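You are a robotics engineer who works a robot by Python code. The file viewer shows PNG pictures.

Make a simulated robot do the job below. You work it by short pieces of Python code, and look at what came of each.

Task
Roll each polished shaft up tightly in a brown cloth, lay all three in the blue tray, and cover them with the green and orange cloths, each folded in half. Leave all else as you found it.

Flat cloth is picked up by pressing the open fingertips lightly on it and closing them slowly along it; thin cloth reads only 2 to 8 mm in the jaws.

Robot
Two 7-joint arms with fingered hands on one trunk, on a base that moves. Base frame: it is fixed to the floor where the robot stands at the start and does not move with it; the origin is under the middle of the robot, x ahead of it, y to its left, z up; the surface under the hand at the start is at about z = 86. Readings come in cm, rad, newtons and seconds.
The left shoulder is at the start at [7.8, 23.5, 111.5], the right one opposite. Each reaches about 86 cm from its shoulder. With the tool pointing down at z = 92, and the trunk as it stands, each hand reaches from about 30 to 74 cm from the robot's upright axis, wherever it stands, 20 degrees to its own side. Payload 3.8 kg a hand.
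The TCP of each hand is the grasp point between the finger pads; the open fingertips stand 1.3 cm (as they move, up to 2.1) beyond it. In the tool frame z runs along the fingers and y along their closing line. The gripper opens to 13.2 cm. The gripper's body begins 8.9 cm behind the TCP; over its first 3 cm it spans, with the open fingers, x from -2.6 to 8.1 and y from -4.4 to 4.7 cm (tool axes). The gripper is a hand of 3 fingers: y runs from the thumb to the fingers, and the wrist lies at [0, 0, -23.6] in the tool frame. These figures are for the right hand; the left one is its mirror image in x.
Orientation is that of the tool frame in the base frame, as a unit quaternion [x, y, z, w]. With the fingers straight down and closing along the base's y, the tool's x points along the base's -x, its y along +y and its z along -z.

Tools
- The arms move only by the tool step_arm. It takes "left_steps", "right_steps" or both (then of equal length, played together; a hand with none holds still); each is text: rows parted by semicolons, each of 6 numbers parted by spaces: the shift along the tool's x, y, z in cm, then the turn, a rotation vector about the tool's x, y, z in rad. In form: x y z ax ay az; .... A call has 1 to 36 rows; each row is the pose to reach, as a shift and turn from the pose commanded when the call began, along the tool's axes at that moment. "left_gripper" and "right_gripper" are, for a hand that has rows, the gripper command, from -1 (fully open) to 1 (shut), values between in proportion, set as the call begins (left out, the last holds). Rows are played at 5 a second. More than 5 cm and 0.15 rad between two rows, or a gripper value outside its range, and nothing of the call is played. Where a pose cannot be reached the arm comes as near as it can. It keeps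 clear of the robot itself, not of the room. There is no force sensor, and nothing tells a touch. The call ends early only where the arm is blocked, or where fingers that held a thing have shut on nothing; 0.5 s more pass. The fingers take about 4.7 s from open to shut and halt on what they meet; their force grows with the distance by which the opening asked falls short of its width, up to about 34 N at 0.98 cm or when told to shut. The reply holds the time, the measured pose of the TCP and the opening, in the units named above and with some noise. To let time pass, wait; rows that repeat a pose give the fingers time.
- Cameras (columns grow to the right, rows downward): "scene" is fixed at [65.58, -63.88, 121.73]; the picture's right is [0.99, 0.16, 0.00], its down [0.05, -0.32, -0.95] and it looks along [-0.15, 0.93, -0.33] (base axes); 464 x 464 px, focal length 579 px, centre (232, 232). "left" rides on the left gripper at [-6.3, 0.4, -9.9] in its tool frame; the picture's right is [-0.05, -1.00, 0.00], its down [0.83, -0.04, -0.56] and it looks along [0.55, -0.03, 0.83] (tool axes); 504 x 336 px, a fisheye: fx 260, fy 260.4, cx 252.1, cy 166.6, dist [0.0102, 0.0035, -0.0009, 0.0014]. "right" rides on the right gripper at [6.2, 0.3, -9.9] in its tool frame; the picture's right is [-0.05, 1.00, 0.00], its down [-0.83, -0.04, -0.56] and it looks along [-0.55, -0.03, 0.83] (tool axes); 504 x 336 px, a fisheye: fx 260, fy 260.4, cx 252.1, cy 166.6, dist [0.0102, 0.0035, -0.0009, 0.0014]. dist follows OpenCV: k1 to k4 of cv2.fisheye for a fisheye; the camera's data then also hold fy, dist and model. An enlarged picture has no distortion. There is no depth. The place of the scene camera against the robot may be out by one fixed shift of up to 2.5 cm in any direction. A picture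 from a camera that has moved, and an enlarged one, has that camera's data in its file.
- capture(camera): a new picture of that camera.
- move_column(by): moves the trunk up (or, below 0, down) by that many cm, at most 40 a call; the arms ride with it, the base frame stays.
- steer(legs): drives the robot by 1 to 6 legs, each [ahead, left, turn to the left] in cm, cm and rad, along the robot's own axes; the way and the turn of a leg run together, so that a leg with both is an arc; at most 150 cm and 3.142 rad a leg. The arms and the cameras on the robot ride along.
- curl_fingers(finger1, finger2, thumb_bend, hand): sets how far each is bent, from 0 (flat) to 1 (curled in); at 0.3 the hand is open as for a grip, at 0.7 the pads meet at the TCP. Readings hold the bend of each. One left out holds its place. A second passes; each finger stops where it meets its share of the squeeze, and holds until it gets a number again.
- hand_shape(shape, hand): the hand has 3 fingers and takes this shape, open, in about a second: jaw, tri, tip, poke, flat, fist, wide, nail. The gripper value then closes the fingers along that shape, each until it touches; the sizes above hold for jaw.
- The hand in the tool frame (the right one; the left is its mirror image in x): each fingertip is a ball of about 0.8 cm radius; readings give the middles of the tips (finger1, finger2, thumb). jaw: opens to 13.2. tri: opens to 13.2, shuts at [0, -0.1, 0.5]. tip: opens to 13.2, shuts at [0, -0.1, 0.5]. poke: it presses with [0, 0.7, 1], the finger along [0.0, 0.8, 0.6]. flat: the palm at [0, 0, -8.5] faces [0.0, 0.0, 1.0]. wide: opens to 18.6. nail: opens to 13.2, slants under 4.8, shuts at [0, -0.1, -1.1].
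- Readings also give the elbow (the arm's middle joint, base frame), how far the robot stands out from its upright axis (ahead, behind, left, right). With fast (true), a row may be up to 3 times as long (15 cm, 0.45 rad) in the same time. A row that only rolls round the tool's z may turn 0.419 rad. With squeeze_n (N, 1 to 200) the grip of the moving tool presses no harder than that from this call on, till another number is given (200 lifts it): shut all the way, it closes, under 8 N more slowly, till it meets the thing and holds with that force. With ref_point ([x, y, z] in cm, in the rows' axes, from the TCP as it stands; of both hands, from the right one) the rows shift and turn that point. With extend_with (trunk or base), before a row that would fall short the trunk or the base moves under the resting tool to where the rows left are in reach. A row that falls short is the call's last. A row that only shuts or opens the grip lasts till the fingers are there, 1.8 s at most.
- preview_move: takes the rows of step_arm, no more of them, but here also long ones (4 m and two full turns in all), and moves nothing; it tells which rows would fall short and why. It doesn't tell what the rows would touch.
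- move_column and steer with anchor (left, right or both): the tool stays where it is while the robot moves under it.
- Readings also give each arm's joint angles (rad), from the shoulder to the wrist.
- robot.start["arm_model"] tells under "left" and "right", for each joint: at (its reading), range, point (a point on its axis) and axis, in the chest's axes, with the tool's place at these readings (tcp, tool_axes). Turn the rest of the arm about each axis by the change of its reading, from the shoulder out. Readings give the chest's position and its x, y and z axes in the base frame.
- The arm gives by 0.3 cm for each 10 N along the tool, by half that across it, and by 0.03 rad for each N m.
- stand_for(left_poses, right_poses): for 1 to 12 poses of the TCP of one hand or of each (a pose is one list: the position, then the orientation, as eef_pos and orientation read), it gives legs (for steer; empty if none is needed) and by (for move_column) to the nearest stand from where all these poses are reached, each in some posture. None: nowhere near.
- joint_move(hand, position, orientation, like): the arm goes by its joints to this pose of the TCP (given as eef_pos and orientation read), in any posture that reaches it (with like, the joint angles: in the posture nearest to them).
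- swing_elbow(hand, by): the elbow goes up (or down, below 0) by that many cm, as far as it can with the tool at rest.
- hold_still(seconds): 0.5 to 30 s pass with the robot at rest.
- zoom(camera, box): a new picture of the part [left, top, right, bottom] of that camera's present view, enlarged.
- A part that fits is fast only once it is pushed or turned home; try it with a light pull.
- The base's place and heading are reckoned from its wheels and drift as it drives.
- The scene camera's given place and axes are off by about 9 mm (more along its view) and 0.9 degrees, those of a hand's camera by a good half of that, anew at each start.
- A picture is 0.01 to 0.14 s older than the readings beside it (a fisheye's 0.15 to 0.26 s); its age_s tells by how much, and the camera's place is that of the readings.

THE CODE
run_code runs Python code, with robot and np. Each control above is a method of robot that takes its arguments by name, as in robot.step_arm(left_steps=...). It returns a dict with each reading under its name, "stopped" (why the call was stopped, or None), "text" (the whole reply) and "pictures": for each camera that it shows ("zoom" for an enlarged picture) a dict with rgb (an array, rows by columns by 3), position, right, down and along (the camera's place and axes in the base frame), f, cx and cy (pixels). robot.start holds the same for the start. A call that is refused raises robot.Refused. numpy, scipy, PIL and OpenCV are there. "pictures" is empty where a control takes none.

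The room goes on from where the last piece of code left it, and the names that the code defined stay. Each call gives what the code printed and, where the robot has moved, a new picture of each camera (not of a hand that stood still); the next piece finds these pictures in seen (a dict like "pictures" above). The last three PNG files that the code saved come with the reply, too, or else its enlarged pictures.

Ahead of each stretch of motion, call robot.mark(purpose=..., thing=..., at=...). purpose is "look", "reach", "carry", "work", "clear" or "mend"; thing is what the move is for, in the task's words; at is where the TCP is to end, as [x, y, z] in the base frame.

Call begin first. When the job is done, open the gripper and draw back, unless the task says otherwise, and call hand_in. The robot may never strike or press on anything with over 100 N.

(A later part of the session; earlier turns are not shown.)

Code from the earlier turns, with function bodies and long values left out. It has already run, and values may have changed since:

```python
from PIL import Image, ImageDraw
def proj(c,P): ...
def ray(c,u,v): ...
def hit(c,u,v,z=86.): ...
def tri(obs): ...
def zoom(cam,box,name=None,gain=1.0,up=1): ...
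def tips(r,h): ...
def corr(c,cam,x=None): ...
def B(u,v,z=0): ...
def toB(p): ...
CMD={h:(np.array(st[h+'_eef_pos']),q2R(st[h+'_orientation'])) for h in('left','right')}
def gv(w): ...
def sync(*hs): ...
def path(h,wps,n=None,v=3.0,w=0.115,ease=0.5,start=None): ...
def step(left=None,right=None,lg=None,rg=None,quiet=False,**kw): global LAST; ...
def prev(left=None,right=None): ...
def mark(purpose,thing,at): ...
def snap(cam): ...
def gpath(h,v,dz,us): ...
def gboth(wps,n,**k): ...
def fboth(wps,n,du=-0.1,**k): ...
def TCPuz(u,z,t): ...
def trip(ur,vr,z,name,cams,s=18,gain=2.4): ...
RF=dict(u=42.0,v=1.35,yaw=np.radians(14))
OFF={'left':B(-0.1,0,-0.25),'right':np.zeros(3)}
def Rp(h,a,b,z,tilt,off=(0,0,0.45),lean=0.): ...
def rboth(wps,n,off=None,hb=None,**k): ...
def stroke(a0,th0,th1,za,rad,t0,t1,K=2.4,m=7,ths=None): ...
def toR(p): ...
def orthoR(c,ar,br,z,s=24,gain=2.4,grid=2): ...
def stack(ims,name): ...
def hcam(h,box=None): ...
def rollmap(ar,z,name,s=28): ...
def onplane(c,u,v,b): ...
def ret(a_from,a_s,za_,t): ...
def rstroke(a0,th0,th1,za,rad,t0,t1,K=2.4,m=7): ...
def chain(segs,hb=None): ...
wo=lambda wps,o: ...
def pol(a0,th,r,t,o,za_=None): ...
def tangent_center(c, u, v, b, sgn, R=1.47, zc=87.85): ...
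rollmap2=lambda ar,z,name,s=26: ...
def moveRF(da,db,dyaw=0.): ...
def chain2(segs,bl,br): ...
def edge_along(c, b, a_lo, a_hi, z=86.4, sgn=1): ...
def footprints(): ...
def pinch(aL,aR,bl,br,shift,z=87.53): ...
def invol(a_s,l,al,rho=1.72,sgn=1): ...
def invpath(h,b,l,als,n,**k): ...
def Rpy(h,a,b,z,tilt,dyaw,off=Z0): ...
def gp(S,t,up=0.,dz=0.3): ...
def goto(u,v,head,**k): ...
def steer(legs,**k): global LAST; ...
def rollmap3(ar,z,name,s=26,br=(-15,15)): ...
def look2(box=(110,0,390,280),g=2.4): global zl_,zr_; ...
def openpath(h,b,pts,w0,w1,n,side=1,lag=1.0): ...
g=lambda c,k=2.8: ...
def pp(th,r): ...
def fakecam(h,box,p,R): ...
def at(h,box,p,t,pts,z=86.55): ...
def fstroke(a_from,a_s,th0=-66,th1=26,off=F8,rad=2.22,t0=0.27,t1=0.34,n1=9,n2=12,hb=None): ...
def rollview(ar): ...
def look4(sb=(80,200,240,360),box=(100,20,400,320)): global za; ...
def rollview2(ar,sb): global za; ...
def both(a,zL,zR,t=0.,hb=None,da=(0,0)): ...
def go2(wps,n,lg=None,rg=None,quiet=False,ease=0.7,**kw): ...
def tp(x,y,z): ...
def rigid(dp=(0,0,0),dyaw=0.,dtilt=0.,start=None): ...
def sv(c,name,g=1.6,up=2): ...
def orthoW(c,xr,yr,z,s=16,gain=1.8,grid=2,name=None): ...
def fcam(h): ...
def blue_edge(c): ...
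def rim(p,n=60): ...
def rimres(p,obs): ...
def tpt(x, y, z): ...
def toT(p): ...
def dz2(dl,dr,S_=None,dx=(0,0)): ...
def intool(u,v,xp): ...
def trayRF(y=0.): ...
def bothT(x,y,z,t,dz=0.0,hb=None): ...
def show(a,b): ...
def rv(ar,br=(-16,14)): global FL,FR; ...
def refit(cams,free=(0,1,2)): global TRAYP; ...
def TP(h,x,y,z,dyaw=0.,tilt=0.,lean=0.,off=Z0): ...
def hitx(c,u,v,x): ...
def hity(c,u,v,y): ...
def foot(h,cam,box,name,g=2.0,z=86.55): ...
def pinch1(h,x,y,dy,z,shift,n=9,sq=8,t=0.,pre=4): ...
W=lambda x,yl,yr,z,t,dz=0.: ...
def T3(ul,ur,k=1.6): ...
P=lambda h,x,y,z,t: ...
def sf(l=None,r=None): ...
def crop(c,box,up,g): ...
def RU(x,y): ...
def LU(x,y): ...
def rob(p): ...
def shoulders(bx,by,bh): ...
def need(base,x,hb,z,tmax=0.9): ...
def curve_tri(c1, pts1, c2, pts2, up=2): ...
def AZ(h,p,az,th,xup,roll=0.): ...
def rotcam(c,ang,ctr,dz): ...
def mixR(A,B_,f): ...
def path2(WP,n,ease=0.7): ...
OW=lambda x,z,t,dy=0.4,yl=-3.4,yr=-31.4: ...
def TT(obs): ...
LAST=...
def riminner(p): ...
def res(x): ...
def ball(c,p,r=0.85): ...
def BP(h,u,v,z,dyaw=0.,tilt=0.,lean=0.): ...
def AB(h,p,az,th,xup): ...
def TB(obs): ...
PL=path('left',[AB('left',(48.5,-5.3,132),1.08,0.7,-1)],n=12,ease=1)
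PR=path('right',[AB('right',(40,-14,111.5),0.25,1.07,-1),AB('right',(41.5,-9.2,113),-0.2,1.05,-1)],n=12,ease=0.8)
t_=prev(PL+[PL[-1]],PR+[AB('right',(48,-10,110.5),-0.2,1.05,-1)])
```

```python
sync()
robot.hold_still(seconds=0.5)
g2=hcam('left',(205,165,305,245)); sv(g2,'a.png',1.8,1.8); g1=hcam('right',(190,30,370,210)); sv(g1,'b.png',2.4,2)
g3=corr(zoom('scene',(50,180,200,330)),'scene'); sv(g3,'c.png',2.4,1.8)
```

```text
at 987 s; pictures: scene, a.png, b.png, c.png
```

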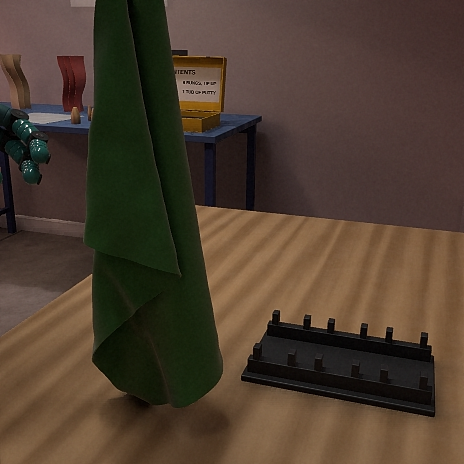

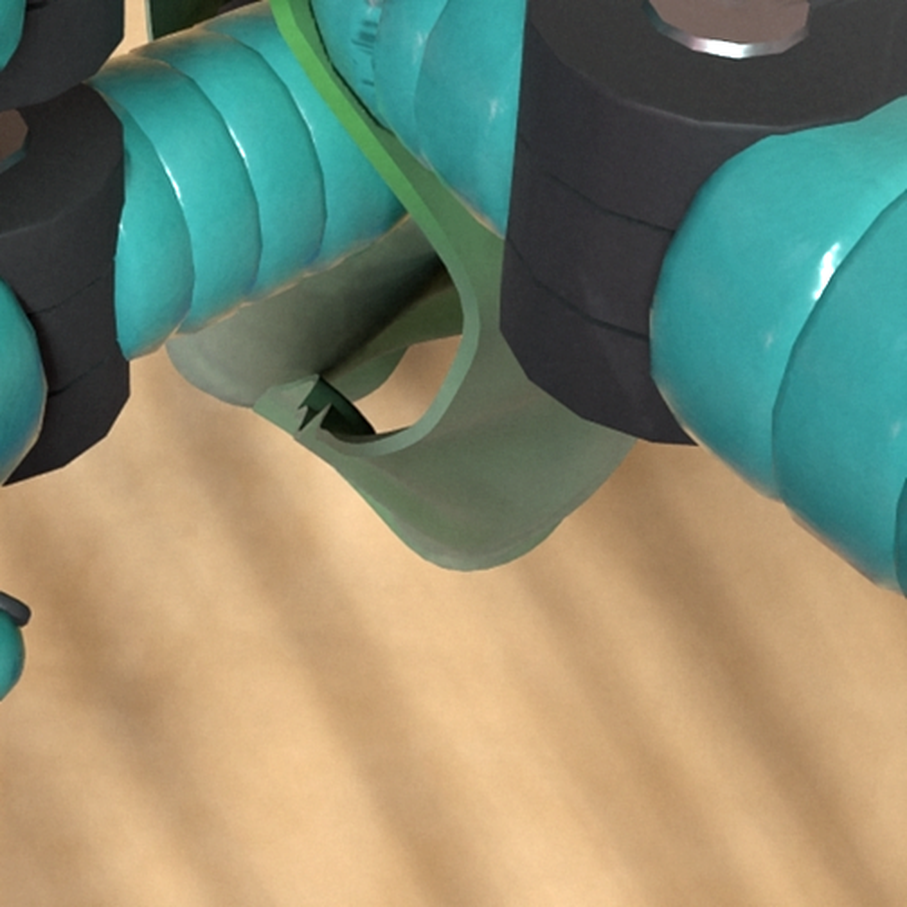

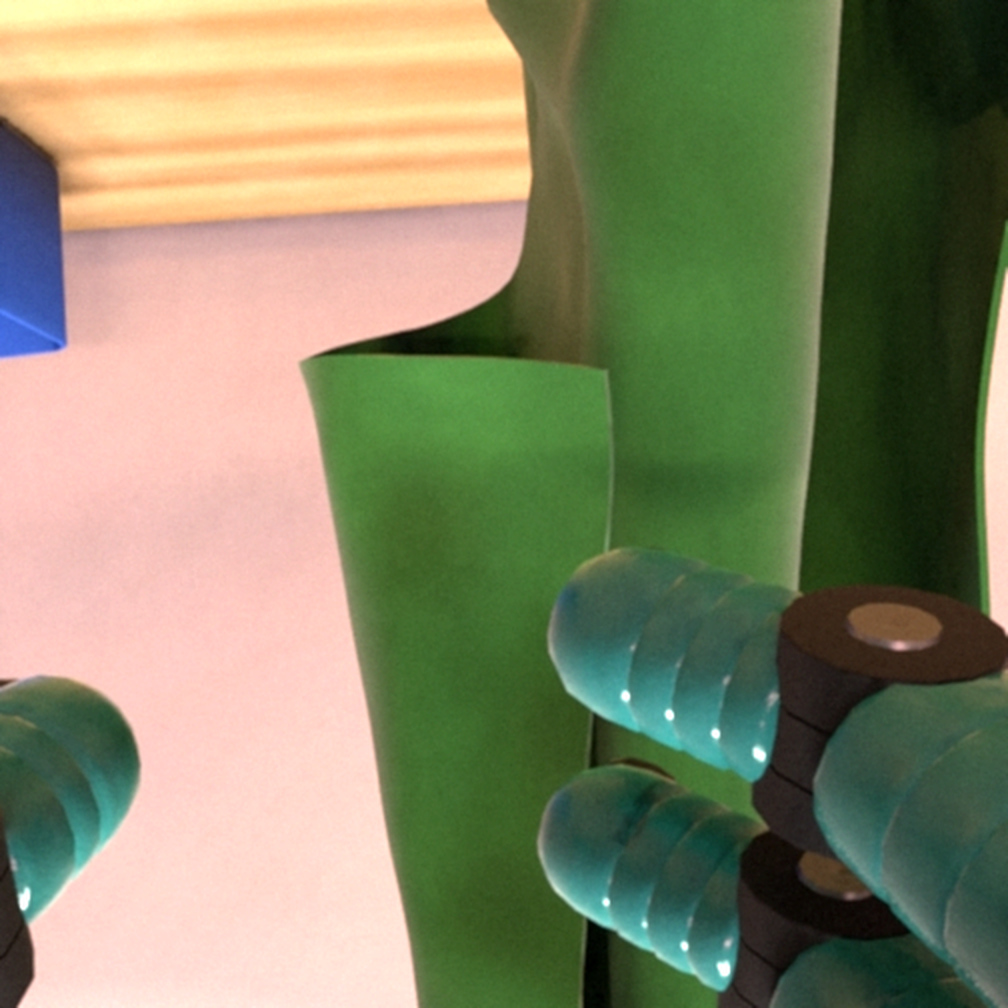

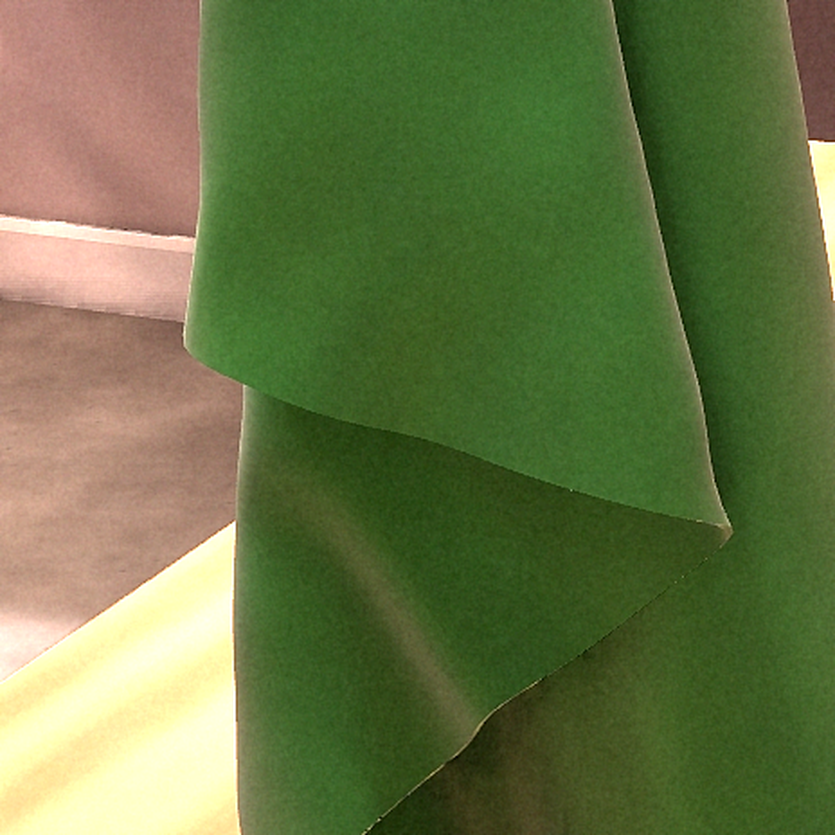

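```python
def curveB(c1,pts1,k1,c2,pts2,k2):
    P2=np.array(pts2,float)/k2; P2=np.concatenate([np.linspace(P2[i],P2[i+1],25) for i in range(len(P2)-1)]); out=[]
    for u,v in pts1:
        b=[(tri([(c1,u/k1,v/k1),(c2,*q)]),q) for q in P2]; (p,e),q=min(b,key=lambda a:a[0][1][0]); out.append(toB(p)); print((u,v),toB(p).round(2),np.round(e[0],2),(q*k2).round())
    return np.array(out)
for n,(u,v) in dict(corner=(607,371),mid=(480,356),apex=(305,360),up=(612,480),up2=(600,700)).items():
    o=np.array(g1['position']); d=ray(g1,u/2,v/2); P_=np.array([o+d*s for s in(15,16,17,18,19,20)])
    print(n,toB(P_).round(1).tolist(),(proj(g2,P_)*1.8).round().tolist())
print([toB(hit(g2,u/1.8,v/1.8,107.3)).round(1).tolist() for u,v in((635,440),(560,520),(470,568),(400,535),(335,465),(253,405),(170,350),(300,385))])
print('scene apex',[toB(np.array(g3['position'])+ray(g3,186/1.8,347/1.8)*s).round(1).tolist() for s in(48,50,52)])
print(toB(tips(LAST,'right')).round(1))
```

```text
corner [[43.6, -7.9, 108.2], [44.6, -7.7, 108.0], [45.6, -7.6, 107.8], [46.5, -7.4, 107.5], [47.5, -7.2, 107.3], [48.5, -7.1, 107.1]] [[109.0, 511.0], [159.0, 470.0], [209.0, 429.0], [257.0, 389.0], [305.0, 350.0], [352.0, 311.0]]
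mid [[43.7, -9.3, 108.0], [44.7, -9.2, 107.7], [45.7, -9.1, 107.5], [46.6, -9.1, 107.2], [47.6, -9.0, 107.0], [48.6, -9.0, 106.7]] [[160.0, 585.0], [213.0, 548.0], [265.0, 512.0], [316.0, 476.0], [367.0, 441.0], [416.0, 407.0]]
apex [[43.7, -11.2, 107.9], [44.7, -11.3, 107.7], [45.6, -11.4, 107.4], [46.6, -11.5, 107.1], [47.6, -11.5, 106.9], [48.5, -11.6, 106.6]] [[223.0, 698.0], [279.0, 667.0], [335.0, 637.0], [390.0, 607.0], [443.0, 578.0], [496.0, 549.0]]
up [[43.9, -7.8, 109.4], [44.8, -7.6, 109.2], [45.8, -7.5, 109.1], [46.8, -7.3, 108.9], [47.8, -7.2, 108.8], [48.7, -7.0, 108.6]] [[112.0, 507.0], [164.0, 463.0], [216.0, 421.0], [266.0, 379.0], [317.0, 337.0], [366.0, 296.0]]
up2 [[44.1, -8.0, 111.9], [45.1, -7.8, 111.9], [46.1, -7.7, 111.9], [47.0, -7.5, 111.9], [48.0, -7.4, 111.9], [49.0, -7.2, 111.9]] [[112.0, 524.0], [169.0, 478.0], [225.0, 433.0], [282.0, 387.0], [338.0, 342.0], [393.0, 297.0]]
[[51.3, -11.2, 107.3], [49.6, -11.6, 107.3], [48.0, -11.6, 107.3], [47.3, -10.6, 107.3], [47.0, -9.1, 107.3], [46.3, -7.6, 107.3], [45.6, -6.2, 107.3], [47.1, -7.7, 107.3]]
scene apex [[49.6, -14.6, 107.7], [48.5, -13.0, 107.1], [47.5, -11.5, 106.4]]
[[ 40.4  -8.2 111.2]
 [ 41.6  -8.3 113.3]
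 [ 40.8 -13.8 112.3]]
at 987 s; pictures: none, as the robot has not moved
```

```python
azr,thr=1.0,1.15
G=AB('right',(48.75,-9.7,110.4),azr,thr,-1); zt=G[1][:,2]
PR=path('right',[AB('right',(42.5,-14.5,112.2),0.5,1.1,-1),(G[0]-5*zt,G[1])],n=12,ease=0.8)
t_=prev(None,PR+[G])
if 'every row is in reach' in t_:
    r=step(None,PR,rg=gv(5.2))
    g2=hcam('left',(195,160,315,260)); sv(g2,'a.png',1.8,1.8); g1=hcam('right',(130,20,370,260)); sv(g1,'b.png',2.4,2)
```

```text
every row is in reach
t=989.3 right: B[ 46.28 -13.52 112.47] err[-0.    0.02  0.03] rot[ 0.002 -0.001 -0.001] w=5.07 tips=[[1.17, 3.34, 0.48], [-1.21, 3.37, 0.6], [-0.1, -3.54, 0.41]]
at 990 s; pictures: scene, right, a.png, b.png
```

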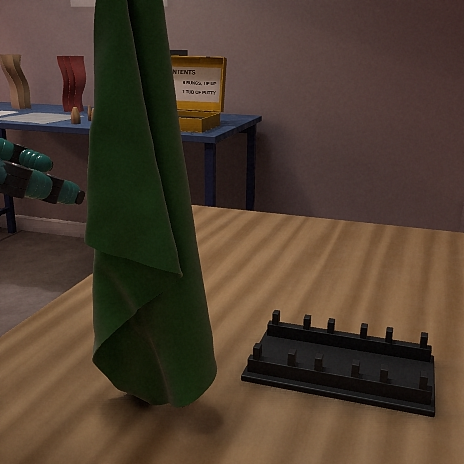

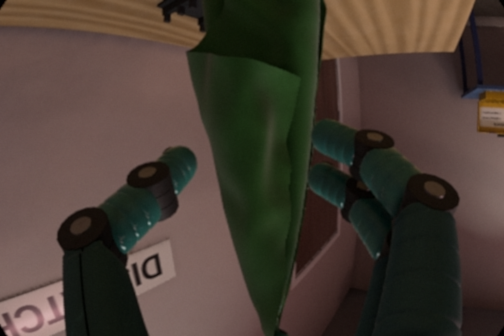

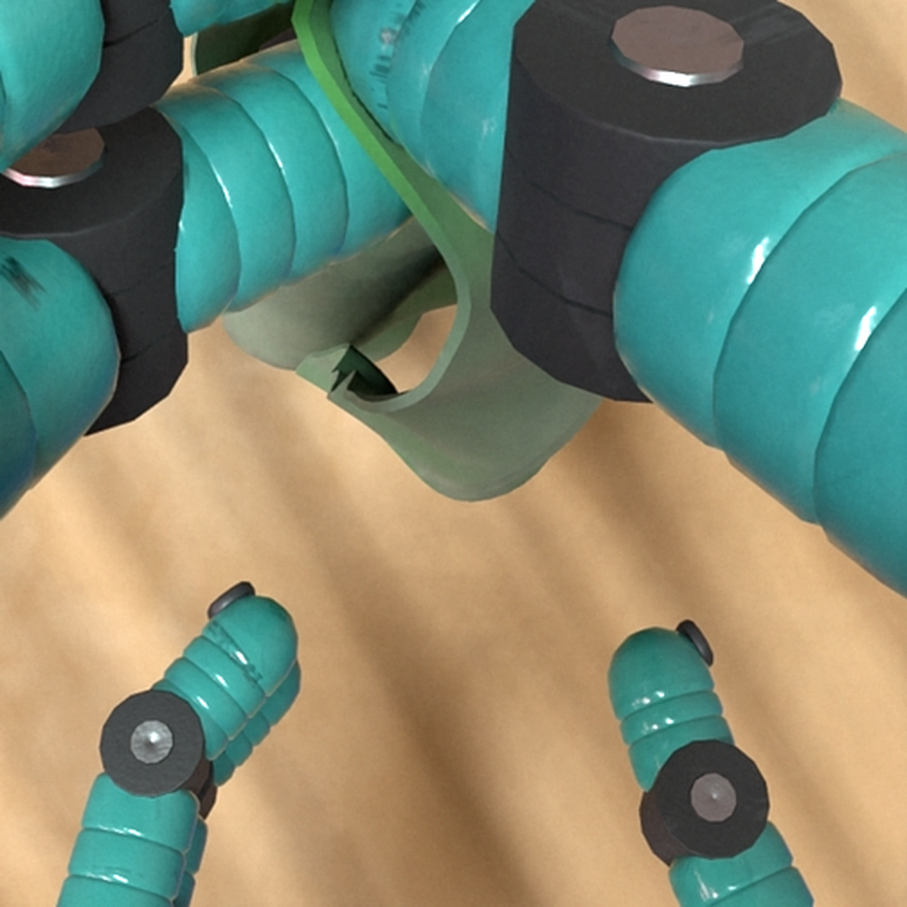

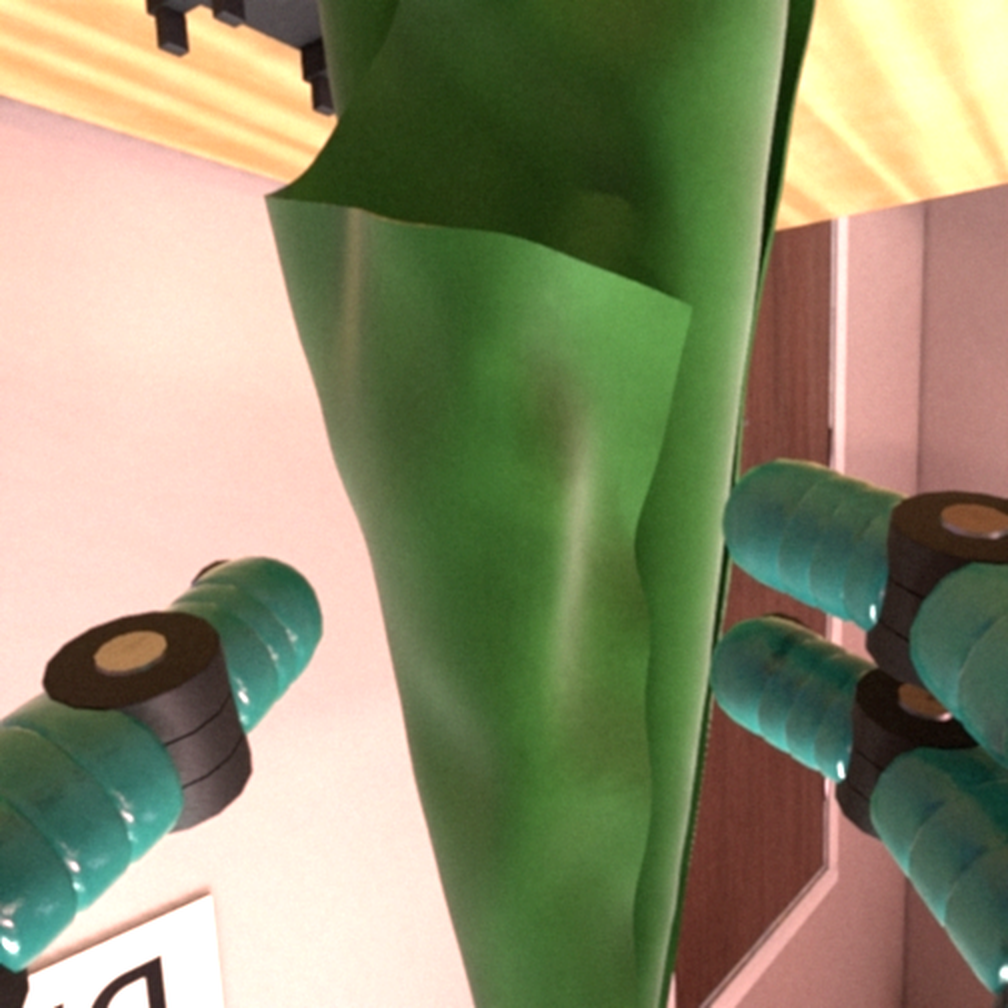

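```python
G1=(G[0]+0.3*zt,G[1]); G2=(G[0]+1.2*zt,G[1])
r=step(None,path('right',[G1],n=5,ease=1))
g0=hcam('left',(195,160,315,260)); sv(g0,'c.png',1.8,1.6)
r=step(None,path('right',[G2],n=8,ease=0)+[G2]*3,rg=1,squeeze_n=10)
g2=hcam('left',(195,160,315,260)); sv(g2,'a.png',1.8,1.8); g1=hcam('right',(130,20,370,260)); sv(g1,'b.png',2.4,2)
```

```text
t=991.0 right: B[ 48.87  -9.47 110.24] err[-0.03  0.   -0.04] rot[ 0.003 -0.001 -0.003] w=5.07 tips=[[1.17, 3.34, 0.48], [-1.21, 3.37, 0.6], [-0.1, -3.54, 0.41]]
t=994.8 right: B[ 49.32  -8.76 109.93] err[-0.02  0.02  0.02] rot[ 0.003 -0.001 -0.003] w=0.0 tips=[[1.24, 0.72, 0.67], [-1.21, 0.64, 0.78], [-0.04, -0.86, 0.61]]
at 996 s; pictures: scene, right, c.png, a.png, b.png
```

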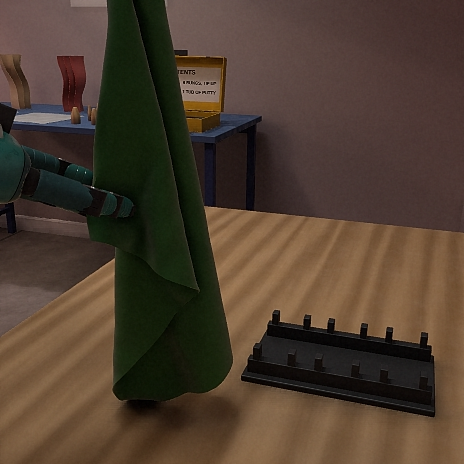

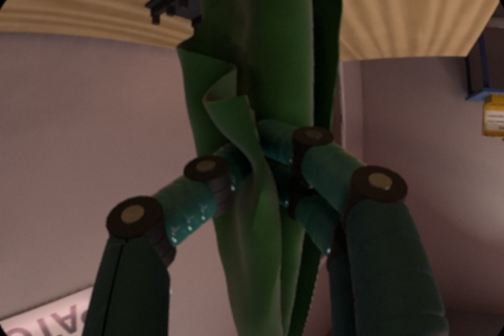

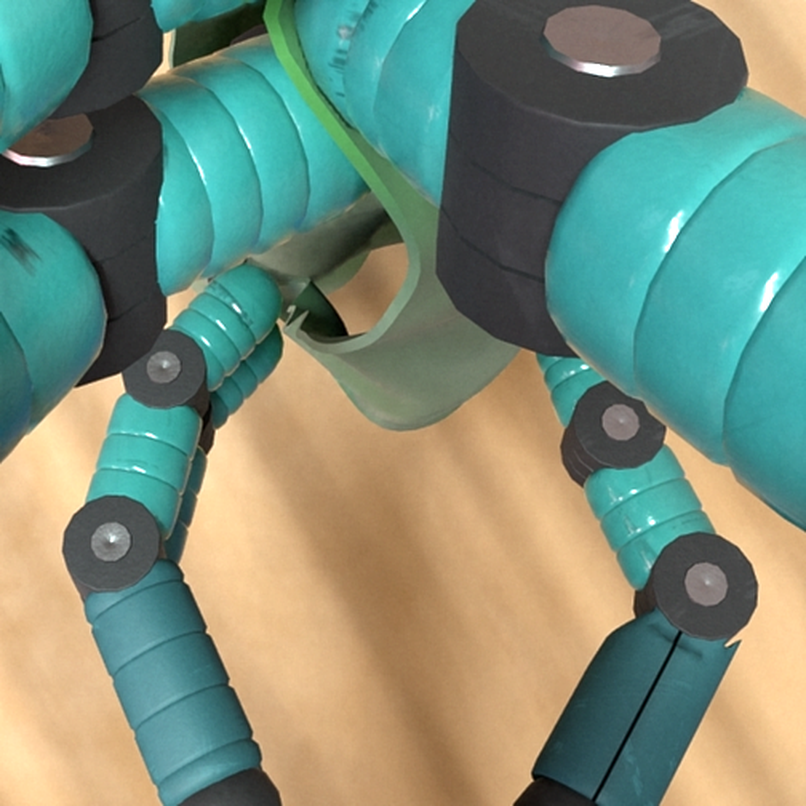

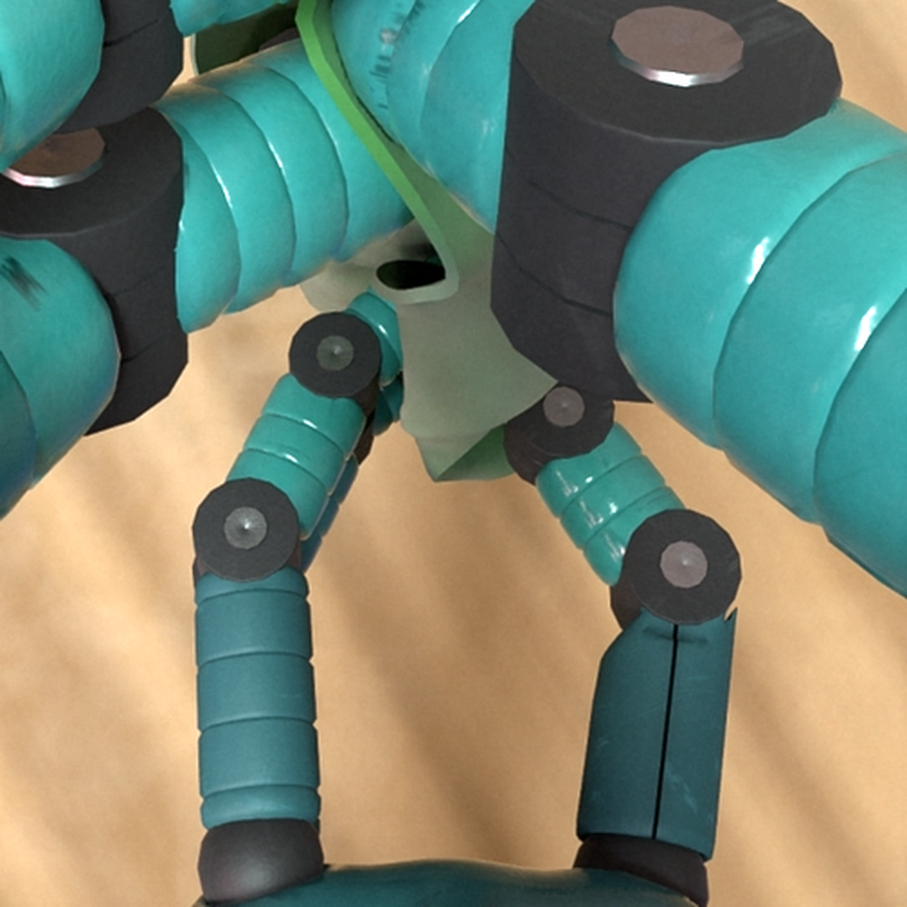

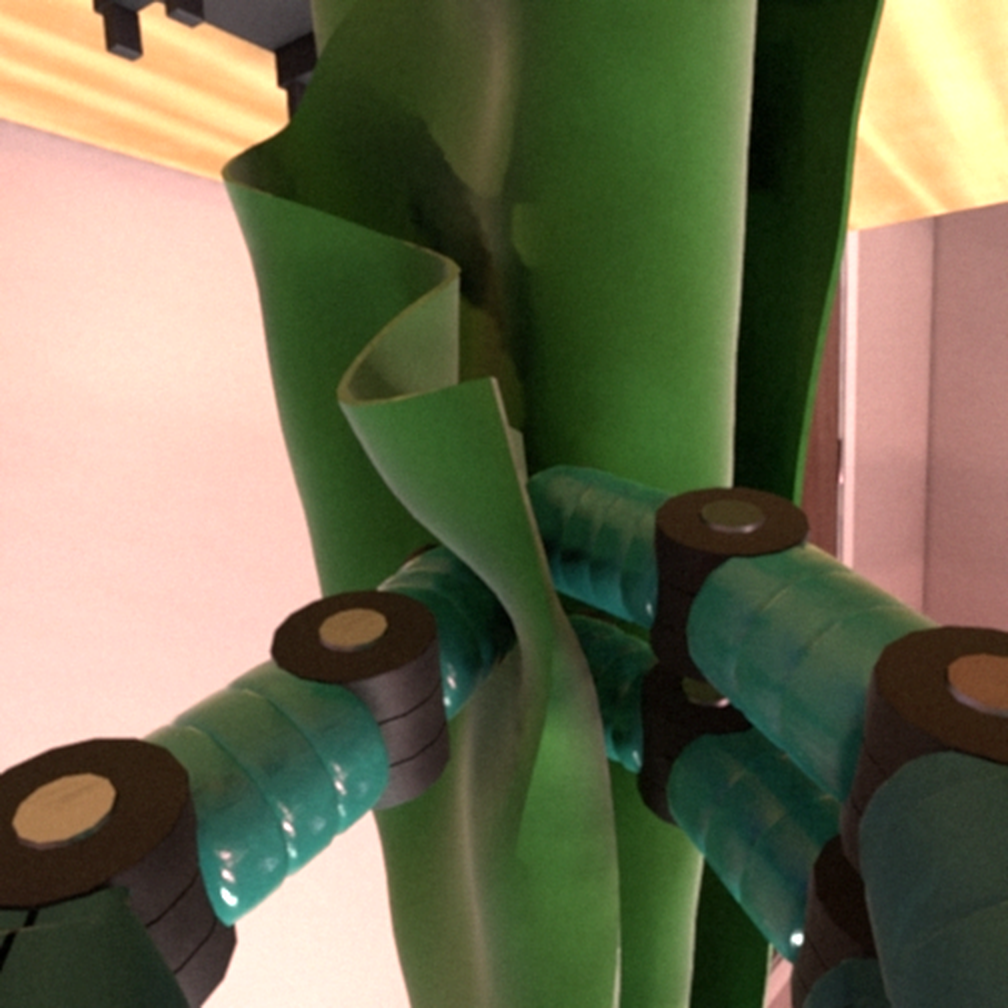

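```python
mark('mend','green cloth, set it aside flat on the bench',B(53,-15,127))
EL_,ER_=BP('left',53,-4.2,129.5,0,0.58),BP('right',53,-25.6,124.8,0,0.5)
RL0,RR0=CMD['left'][1],CMD['right'][1]
WP=[((B(50.5,-5.3,131.5)+OFF['left'],mixR(RL0,EL_[1],0.35)),(B(50,-16,113.5),mixR(RR0,ER_[1],0.3))),
    ((B(52,-4.6,130.5)+OFF['left'],mixR(RL0,EL_[1],0.72)),(B(51.7,-22.5,119.5),mixR(RR0,ER_[1],0.68))),(EL_,ER_)]
PL,PR=path2(WP,22)
print([round(float(np.linalg.norm(a[0]-b[0])),1) for a,b in zip(PL,PR)])
t_=prev(PL,PR)
if 'every row is in reach' in t_:
    r=step(PL,PR)
    robot.hold_still(seconds=0.5)
    cl=hcam('left',(60,0,396,336)); sv(cl,'a.png',2.0,2); cr=hcam('right',(108,0,444,336)); sv(cr,'b.png',2.2,2)
    S=corr(robot.capture(camera='scene')['pictures']['scene'],'scene'); sv(S,'c.png',1.8,1.5)
```

```text
[21.9, 21.7, 21.5, 21.3, 21.1, 20.9, 20.8, 20.7, 20.6, 20.6, 20.6, 20.7, 20.8, 20.9, 21.0, 21.2, 21.3, 21.5, 21.6, 21.7, 21.8, 21.9]
every row is in reach
t=1000.3 left: B[ 52.82  -4.07 129.32] err[-0.08  0.13  0.07] rot[ 0.001  0.    -0.003] w=0.0 tips=[[-1.25, 0.19, 0.57], [1.18, 0.13, 0.55], [0.04, -0.65, 0.38]]
t=1000.3 right: B[ 52.98 -25.53 124.84] err[-0.02  0.07  0.04] rot[0.001 0.001 0.001] w=0.0 tips=[[1.2, 0.67, 0.58], [-1.21, 0.57, 0.69], [0.06, -0.61, 0.53]]
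at 1001 s; pictures: scene, right, left, a.png, b.png, c.png
```

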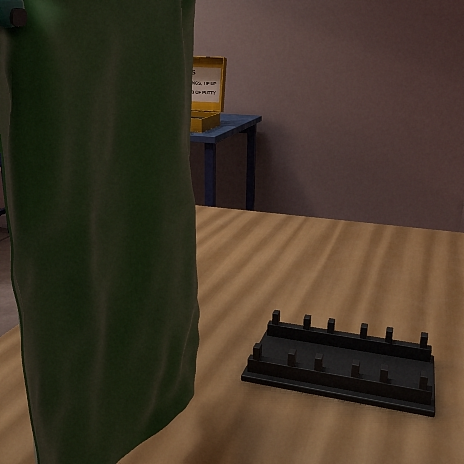

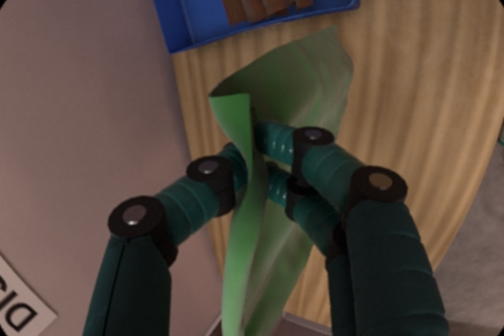

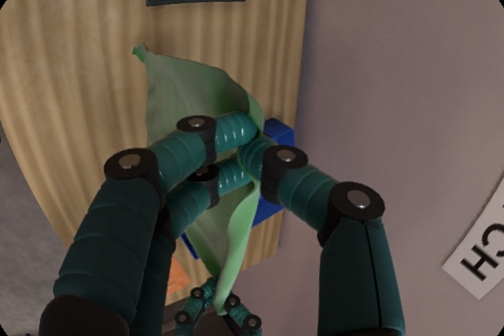

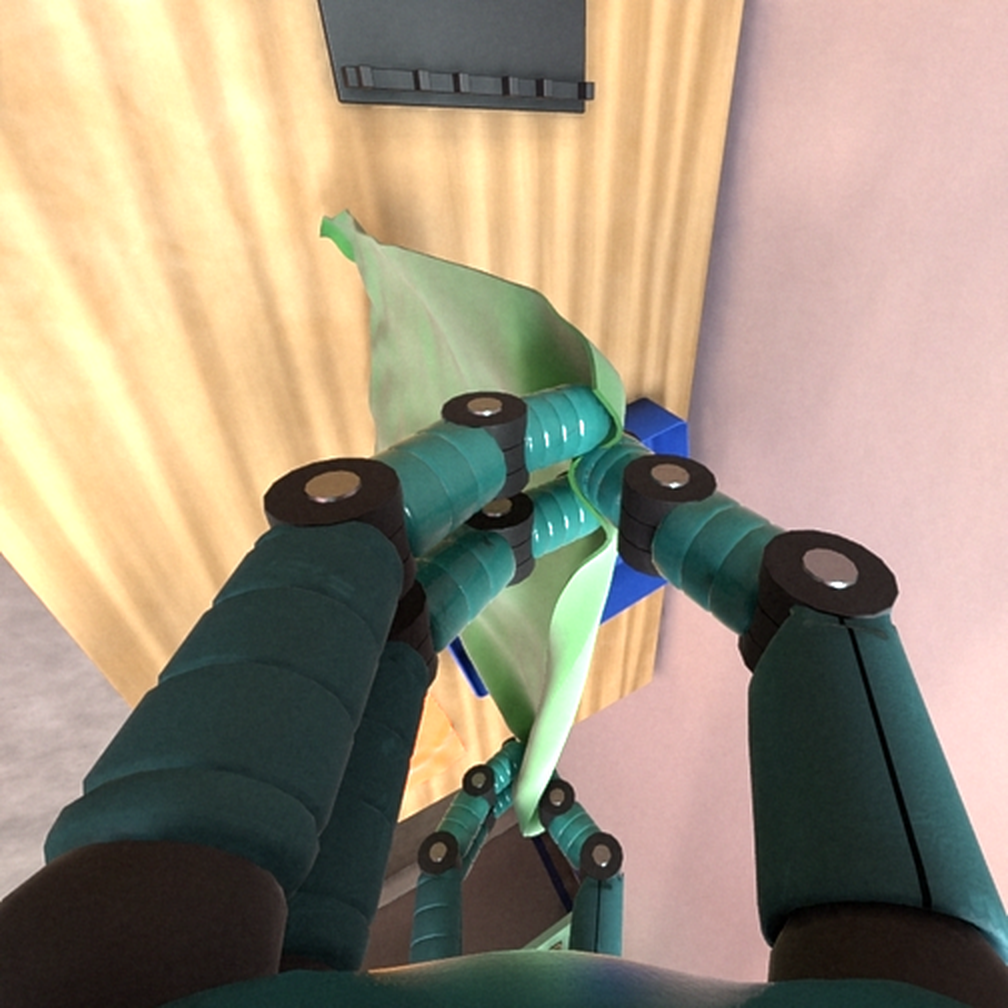

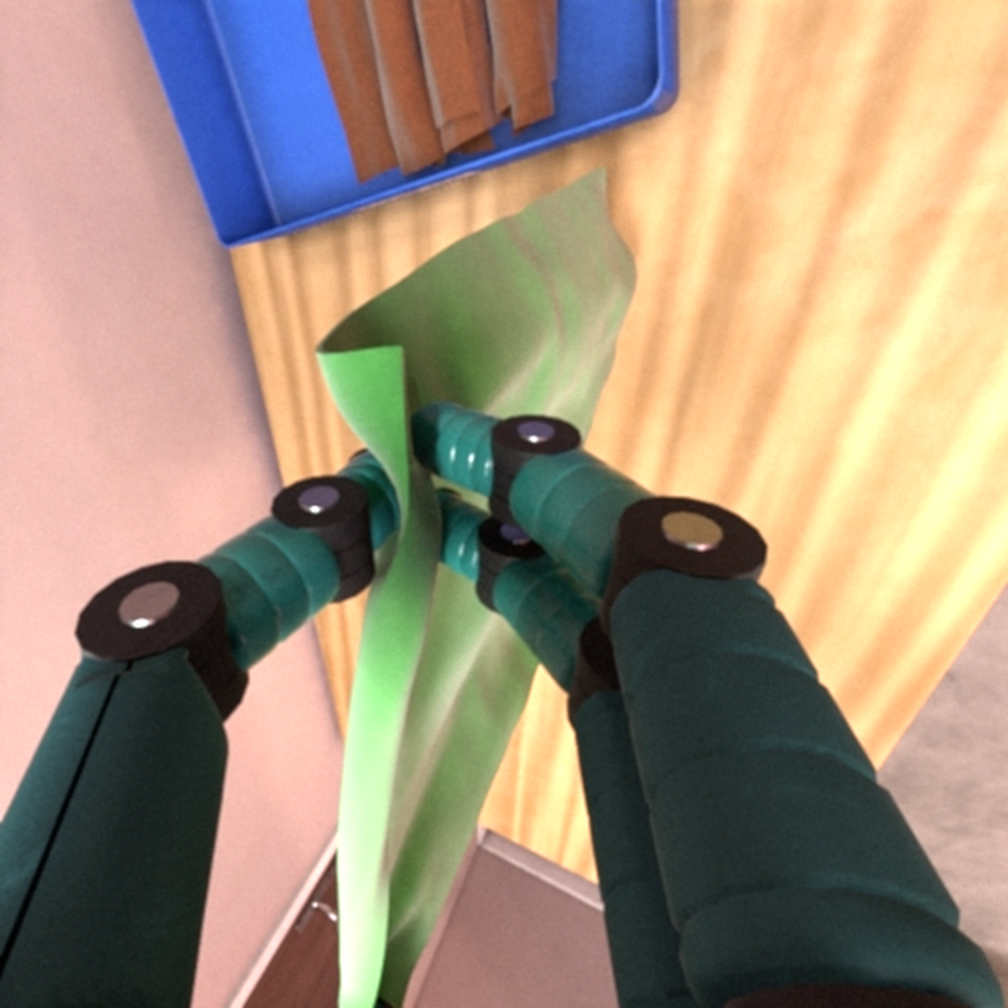

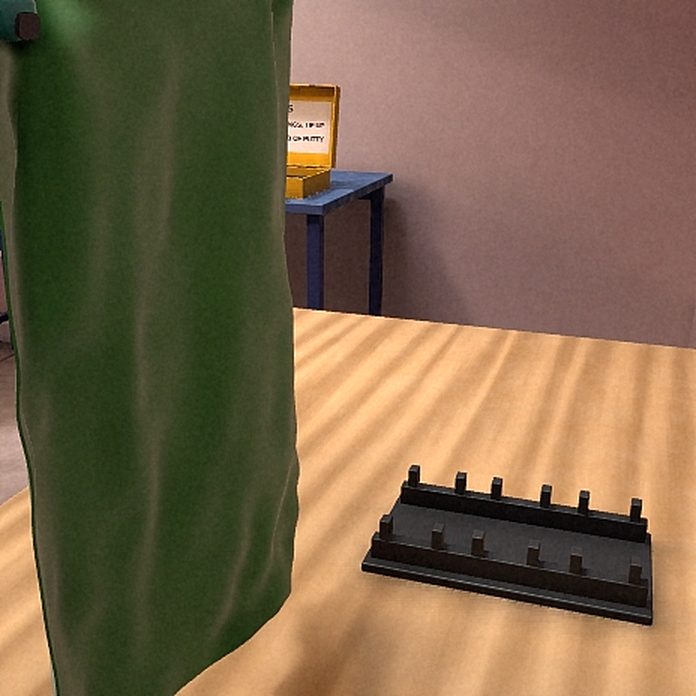

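```python
print(toB(hit(cr,605/2,168/2,91)).round(1),toB(hit(cl,345/2,210/2,91.5)).round(1),'tray corner',toB(hit(cr,660/2,108/2,95.2)).round(1),'rack',toB(hit(cl,340/2,103/2,87)).round(1))
GW=lambda u,z,t,dz=4.7,du=0.:(BP('left',u,-3.6,z,0,t),BP('right',u+du,-25.1,z-dz,0,max(t-0.07,0)))
WP1=[GW(56,127.5,0.58),GW(58,124.6,0.55),GW(55.8,121.3,0.48),GW(46,111.8,0.28),GW(38,104.2,0.14)]
WP2=[GW(30,96.8,0.05,4.2,0.3),GW(24,91.6,0.0,2.0,2.5),GW(20.6,88.9,0.0,0.0,4.0)]
PL,PR=path2(WP1+WP2,34,ease=0.5)
t_=prev(PL,PR)
if 'every row is in reach' in t_:
    r=step(PL,PR)
    FL,FR=fcam('left'),fcam('right'); sv(FL,'a.png',1.8); sv(FR,'b.png',2.0)
```

```text
[ 56.8 -30.3  91. ] [55.7 -3.3 91.5] tray corner [ 53.4 -33.1  95.2] rack [57.6  3.1 87. ]
every row is in reach
t=1008.8 left: B[20.53 -3.57 88.6 ] err[ 0.03  0.03 -0.05] rot[ 0.001 -0.002  0.003] w=0.0 tips=[[-1.25, 0.19, 0.57], [1.18, 0.13, 0.55], [0.04, -0.65, 0.38]]
t=1008.8 right: B[ 24.55 -25.09  88.97] err[-0.05  0.01  0.07] rot[-0.003  0.    -0.   ] w=0.0 tips=[[1.2, 0.67, 0.58], [-1.21, 0.57, 0.69], [-0.01, -0.62, 0.62]]
at 1009 s; pictures: scene, right, left, a.png, b.png
```

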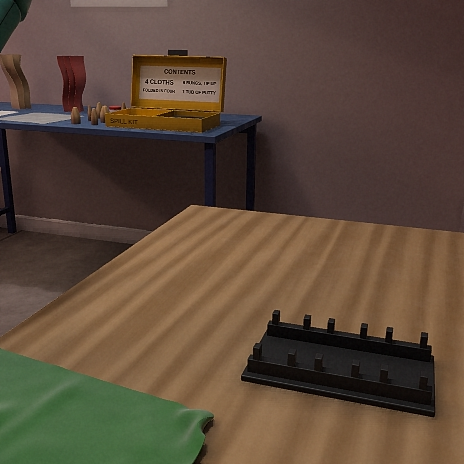

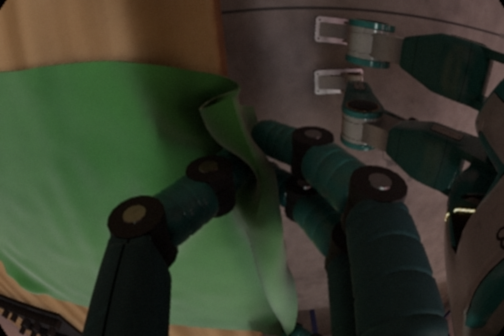

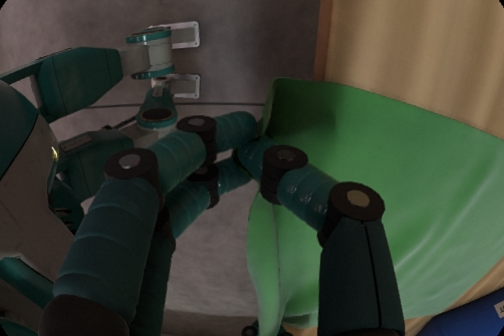

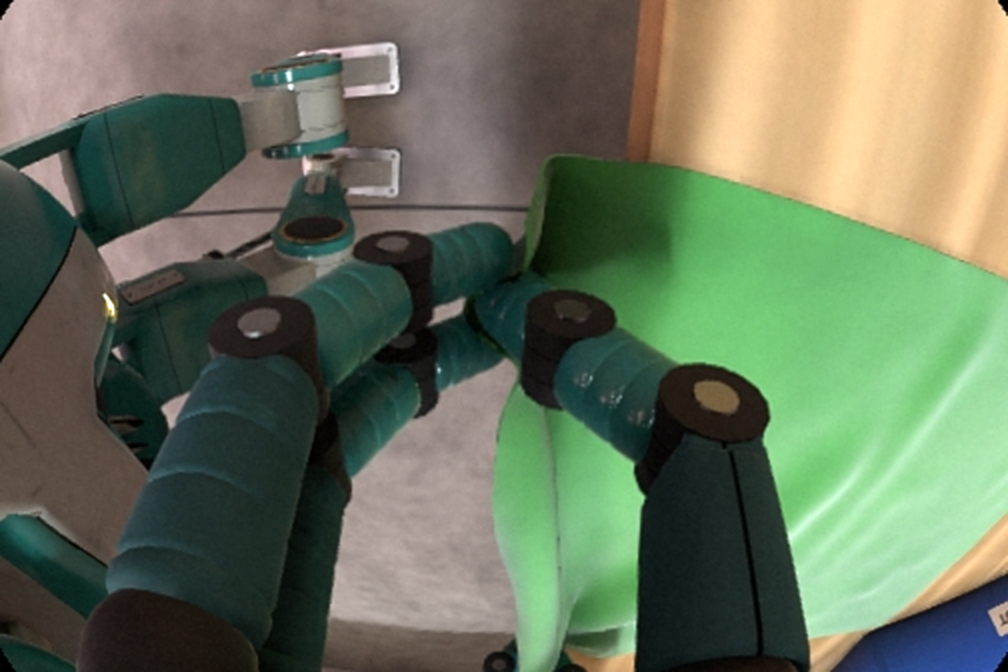

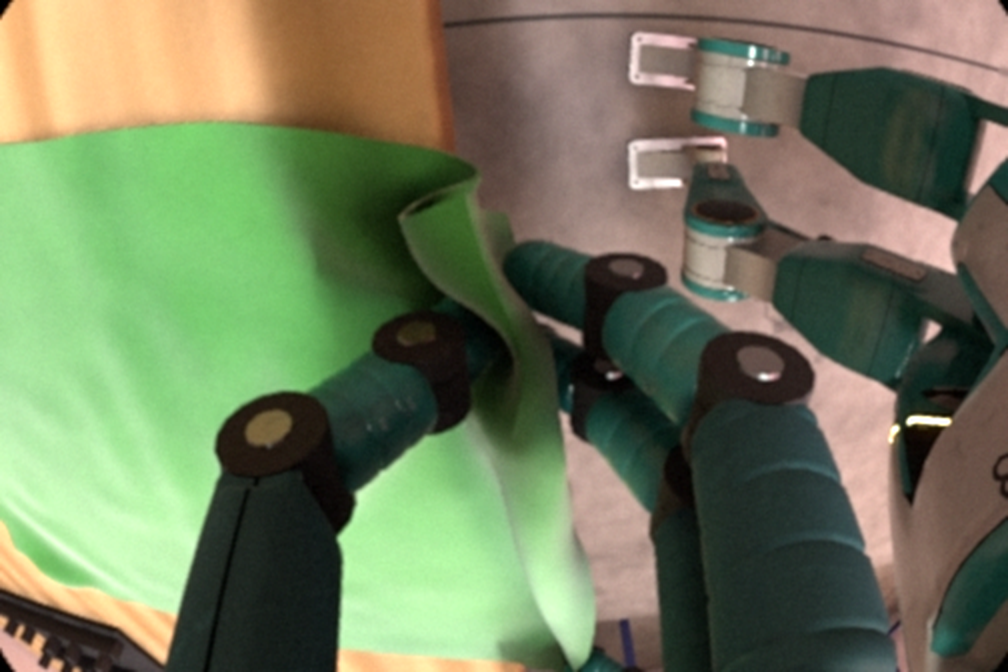

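```python
mark('clear','green cloth',B(33,-15,106))
PL,PR=path2([(BP('left',20.0,-3.6,88.6),BP('right',22.2,-25.1,88.5)),(BP('left',19.7,-3.6,89),BP('right',20.0,-25.1,88.8))],8,ease=0.4)
t_=prev(PL,PR)
if 'every row is in reach' in t_:
    r=step(PL,PR,lg=gv(4.8),rg=gv(4.8),quiet=True)
    PL,PR=path2([(BP('left',20.5,-3.8,95),BP('right',20.5,-25,95)),(BP('left',37,-7,108,0,0.12),BP('right',37,-23,108,0,0.12))],13)
    r=step(PL,PR)
    FL,FR=fcam('left'),fcam('right'); GLf,GRf=FL,FR; sv(FL,'a.png',1.7); sv(FR,'b.png',1.9)
    RF.update(u=0,v=0,yaw=0)
    a_=orthoR(FL,(18,62),(-36,4),86.55,s=13,gain=1.6); b_=orthoR(FR,(18,62),(-36,4),86.55,s=13,gain=1.9); trayRF(0)
    W_=Image.new('RGB',(a_.width*2,a_.height)); W_.paste(a_,(0,0)); W_.paste(b_,(a_.width,0)); W_.save('c.png')
```

```text
left hand would fall short: row 7, 8 (row 7: joint 1, 3, 4 at its end (1 is at the shoulder); short by 0.3 cm and 0.0 rad; the last pose is in reach with the trunk moved by -5.0 cm; with extend_with the robot looks for a place from which the rows are in reach)
at 1009 s; pictures: scene
```

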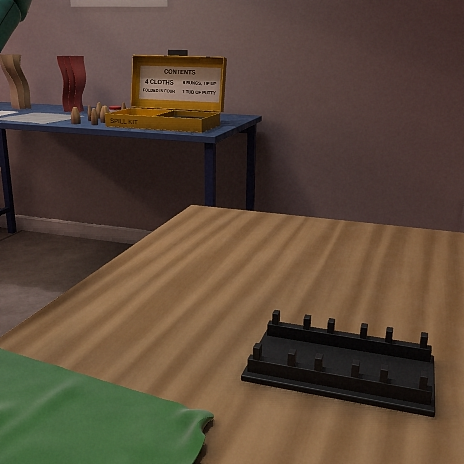

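```python
PL,PR=path2([(BP('left',20.3,-3.6,88.6,0,-0.05),BP('right',22.2,-25.1,88.5,0,-0.04)),(BP('left',20.1,-3.6,89,0,-0.08),BP('right',20.2,-25.1,88.8,0,-0.08))],8,ease=0.4)
t_=prev(PL,PR)
if 'every row is in reach' in t_:
    r=step(PL,PR,lg=gv(4.8),rg=gv(4.8),quiet=True)
    PL,PR=path2([(BP('left',21,-3.8,95,0,-0.08),BP('right',21,-25,95,0,-0.08)),(BP('left',37,-7,108,0,0.12),BP('right',37,-23,108,0,0.12))],13)
    t_=prev(PL,PR)
    if 'every row is in reach' in t_:
        r=step(PL,PR)
        FL,FR=fcam('left'),fcam('right'); GLf,GRf=FL,FR; sv(FL,'a.png',1.7); sv(FR,'b.png',1.9)
        RF.update(u=0,v=0,yaw=0)
        a_=orthoR(FL,(18,62),(-36,4),86.55,s=13,gain=1.6); b_=orthoR(FR,(18,62),(-36,4),86.55,s=13,gain=1.9); trayRF(0)
        W_=Image.new('RGB',(a_.width*2,a_.height)); W_.paste(a_,(0,0)); W_.paste(b_,(a_.width,0)); W_.save('c.png')
```

```text
every row is in reach
every row is in reach
t=1014.5 left: B[ 36.92  -6.93 107.73] err[ 0.02  0.07 -0.02] rot[-0.001  0.001  0.001] w=4.84 tips=[[-1.23, 3.23, 0.49], [1.29, 3.18, 0.57], [-0.01, -3.29, 0.42]]
t=1014.5 right: B[ 36.99 -22.99 108.01] err[-0.01  0.01  0.01] rot[0.    0.005 0.001] w=4.75 tips=[[1.22, 3.23, 0.47], [-1.2, 3.21, 0.58], [-0.09, -3.34, 0.4]]
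at 1014 s; pictures: scene, right, left, a.png, b.png, c.png
```

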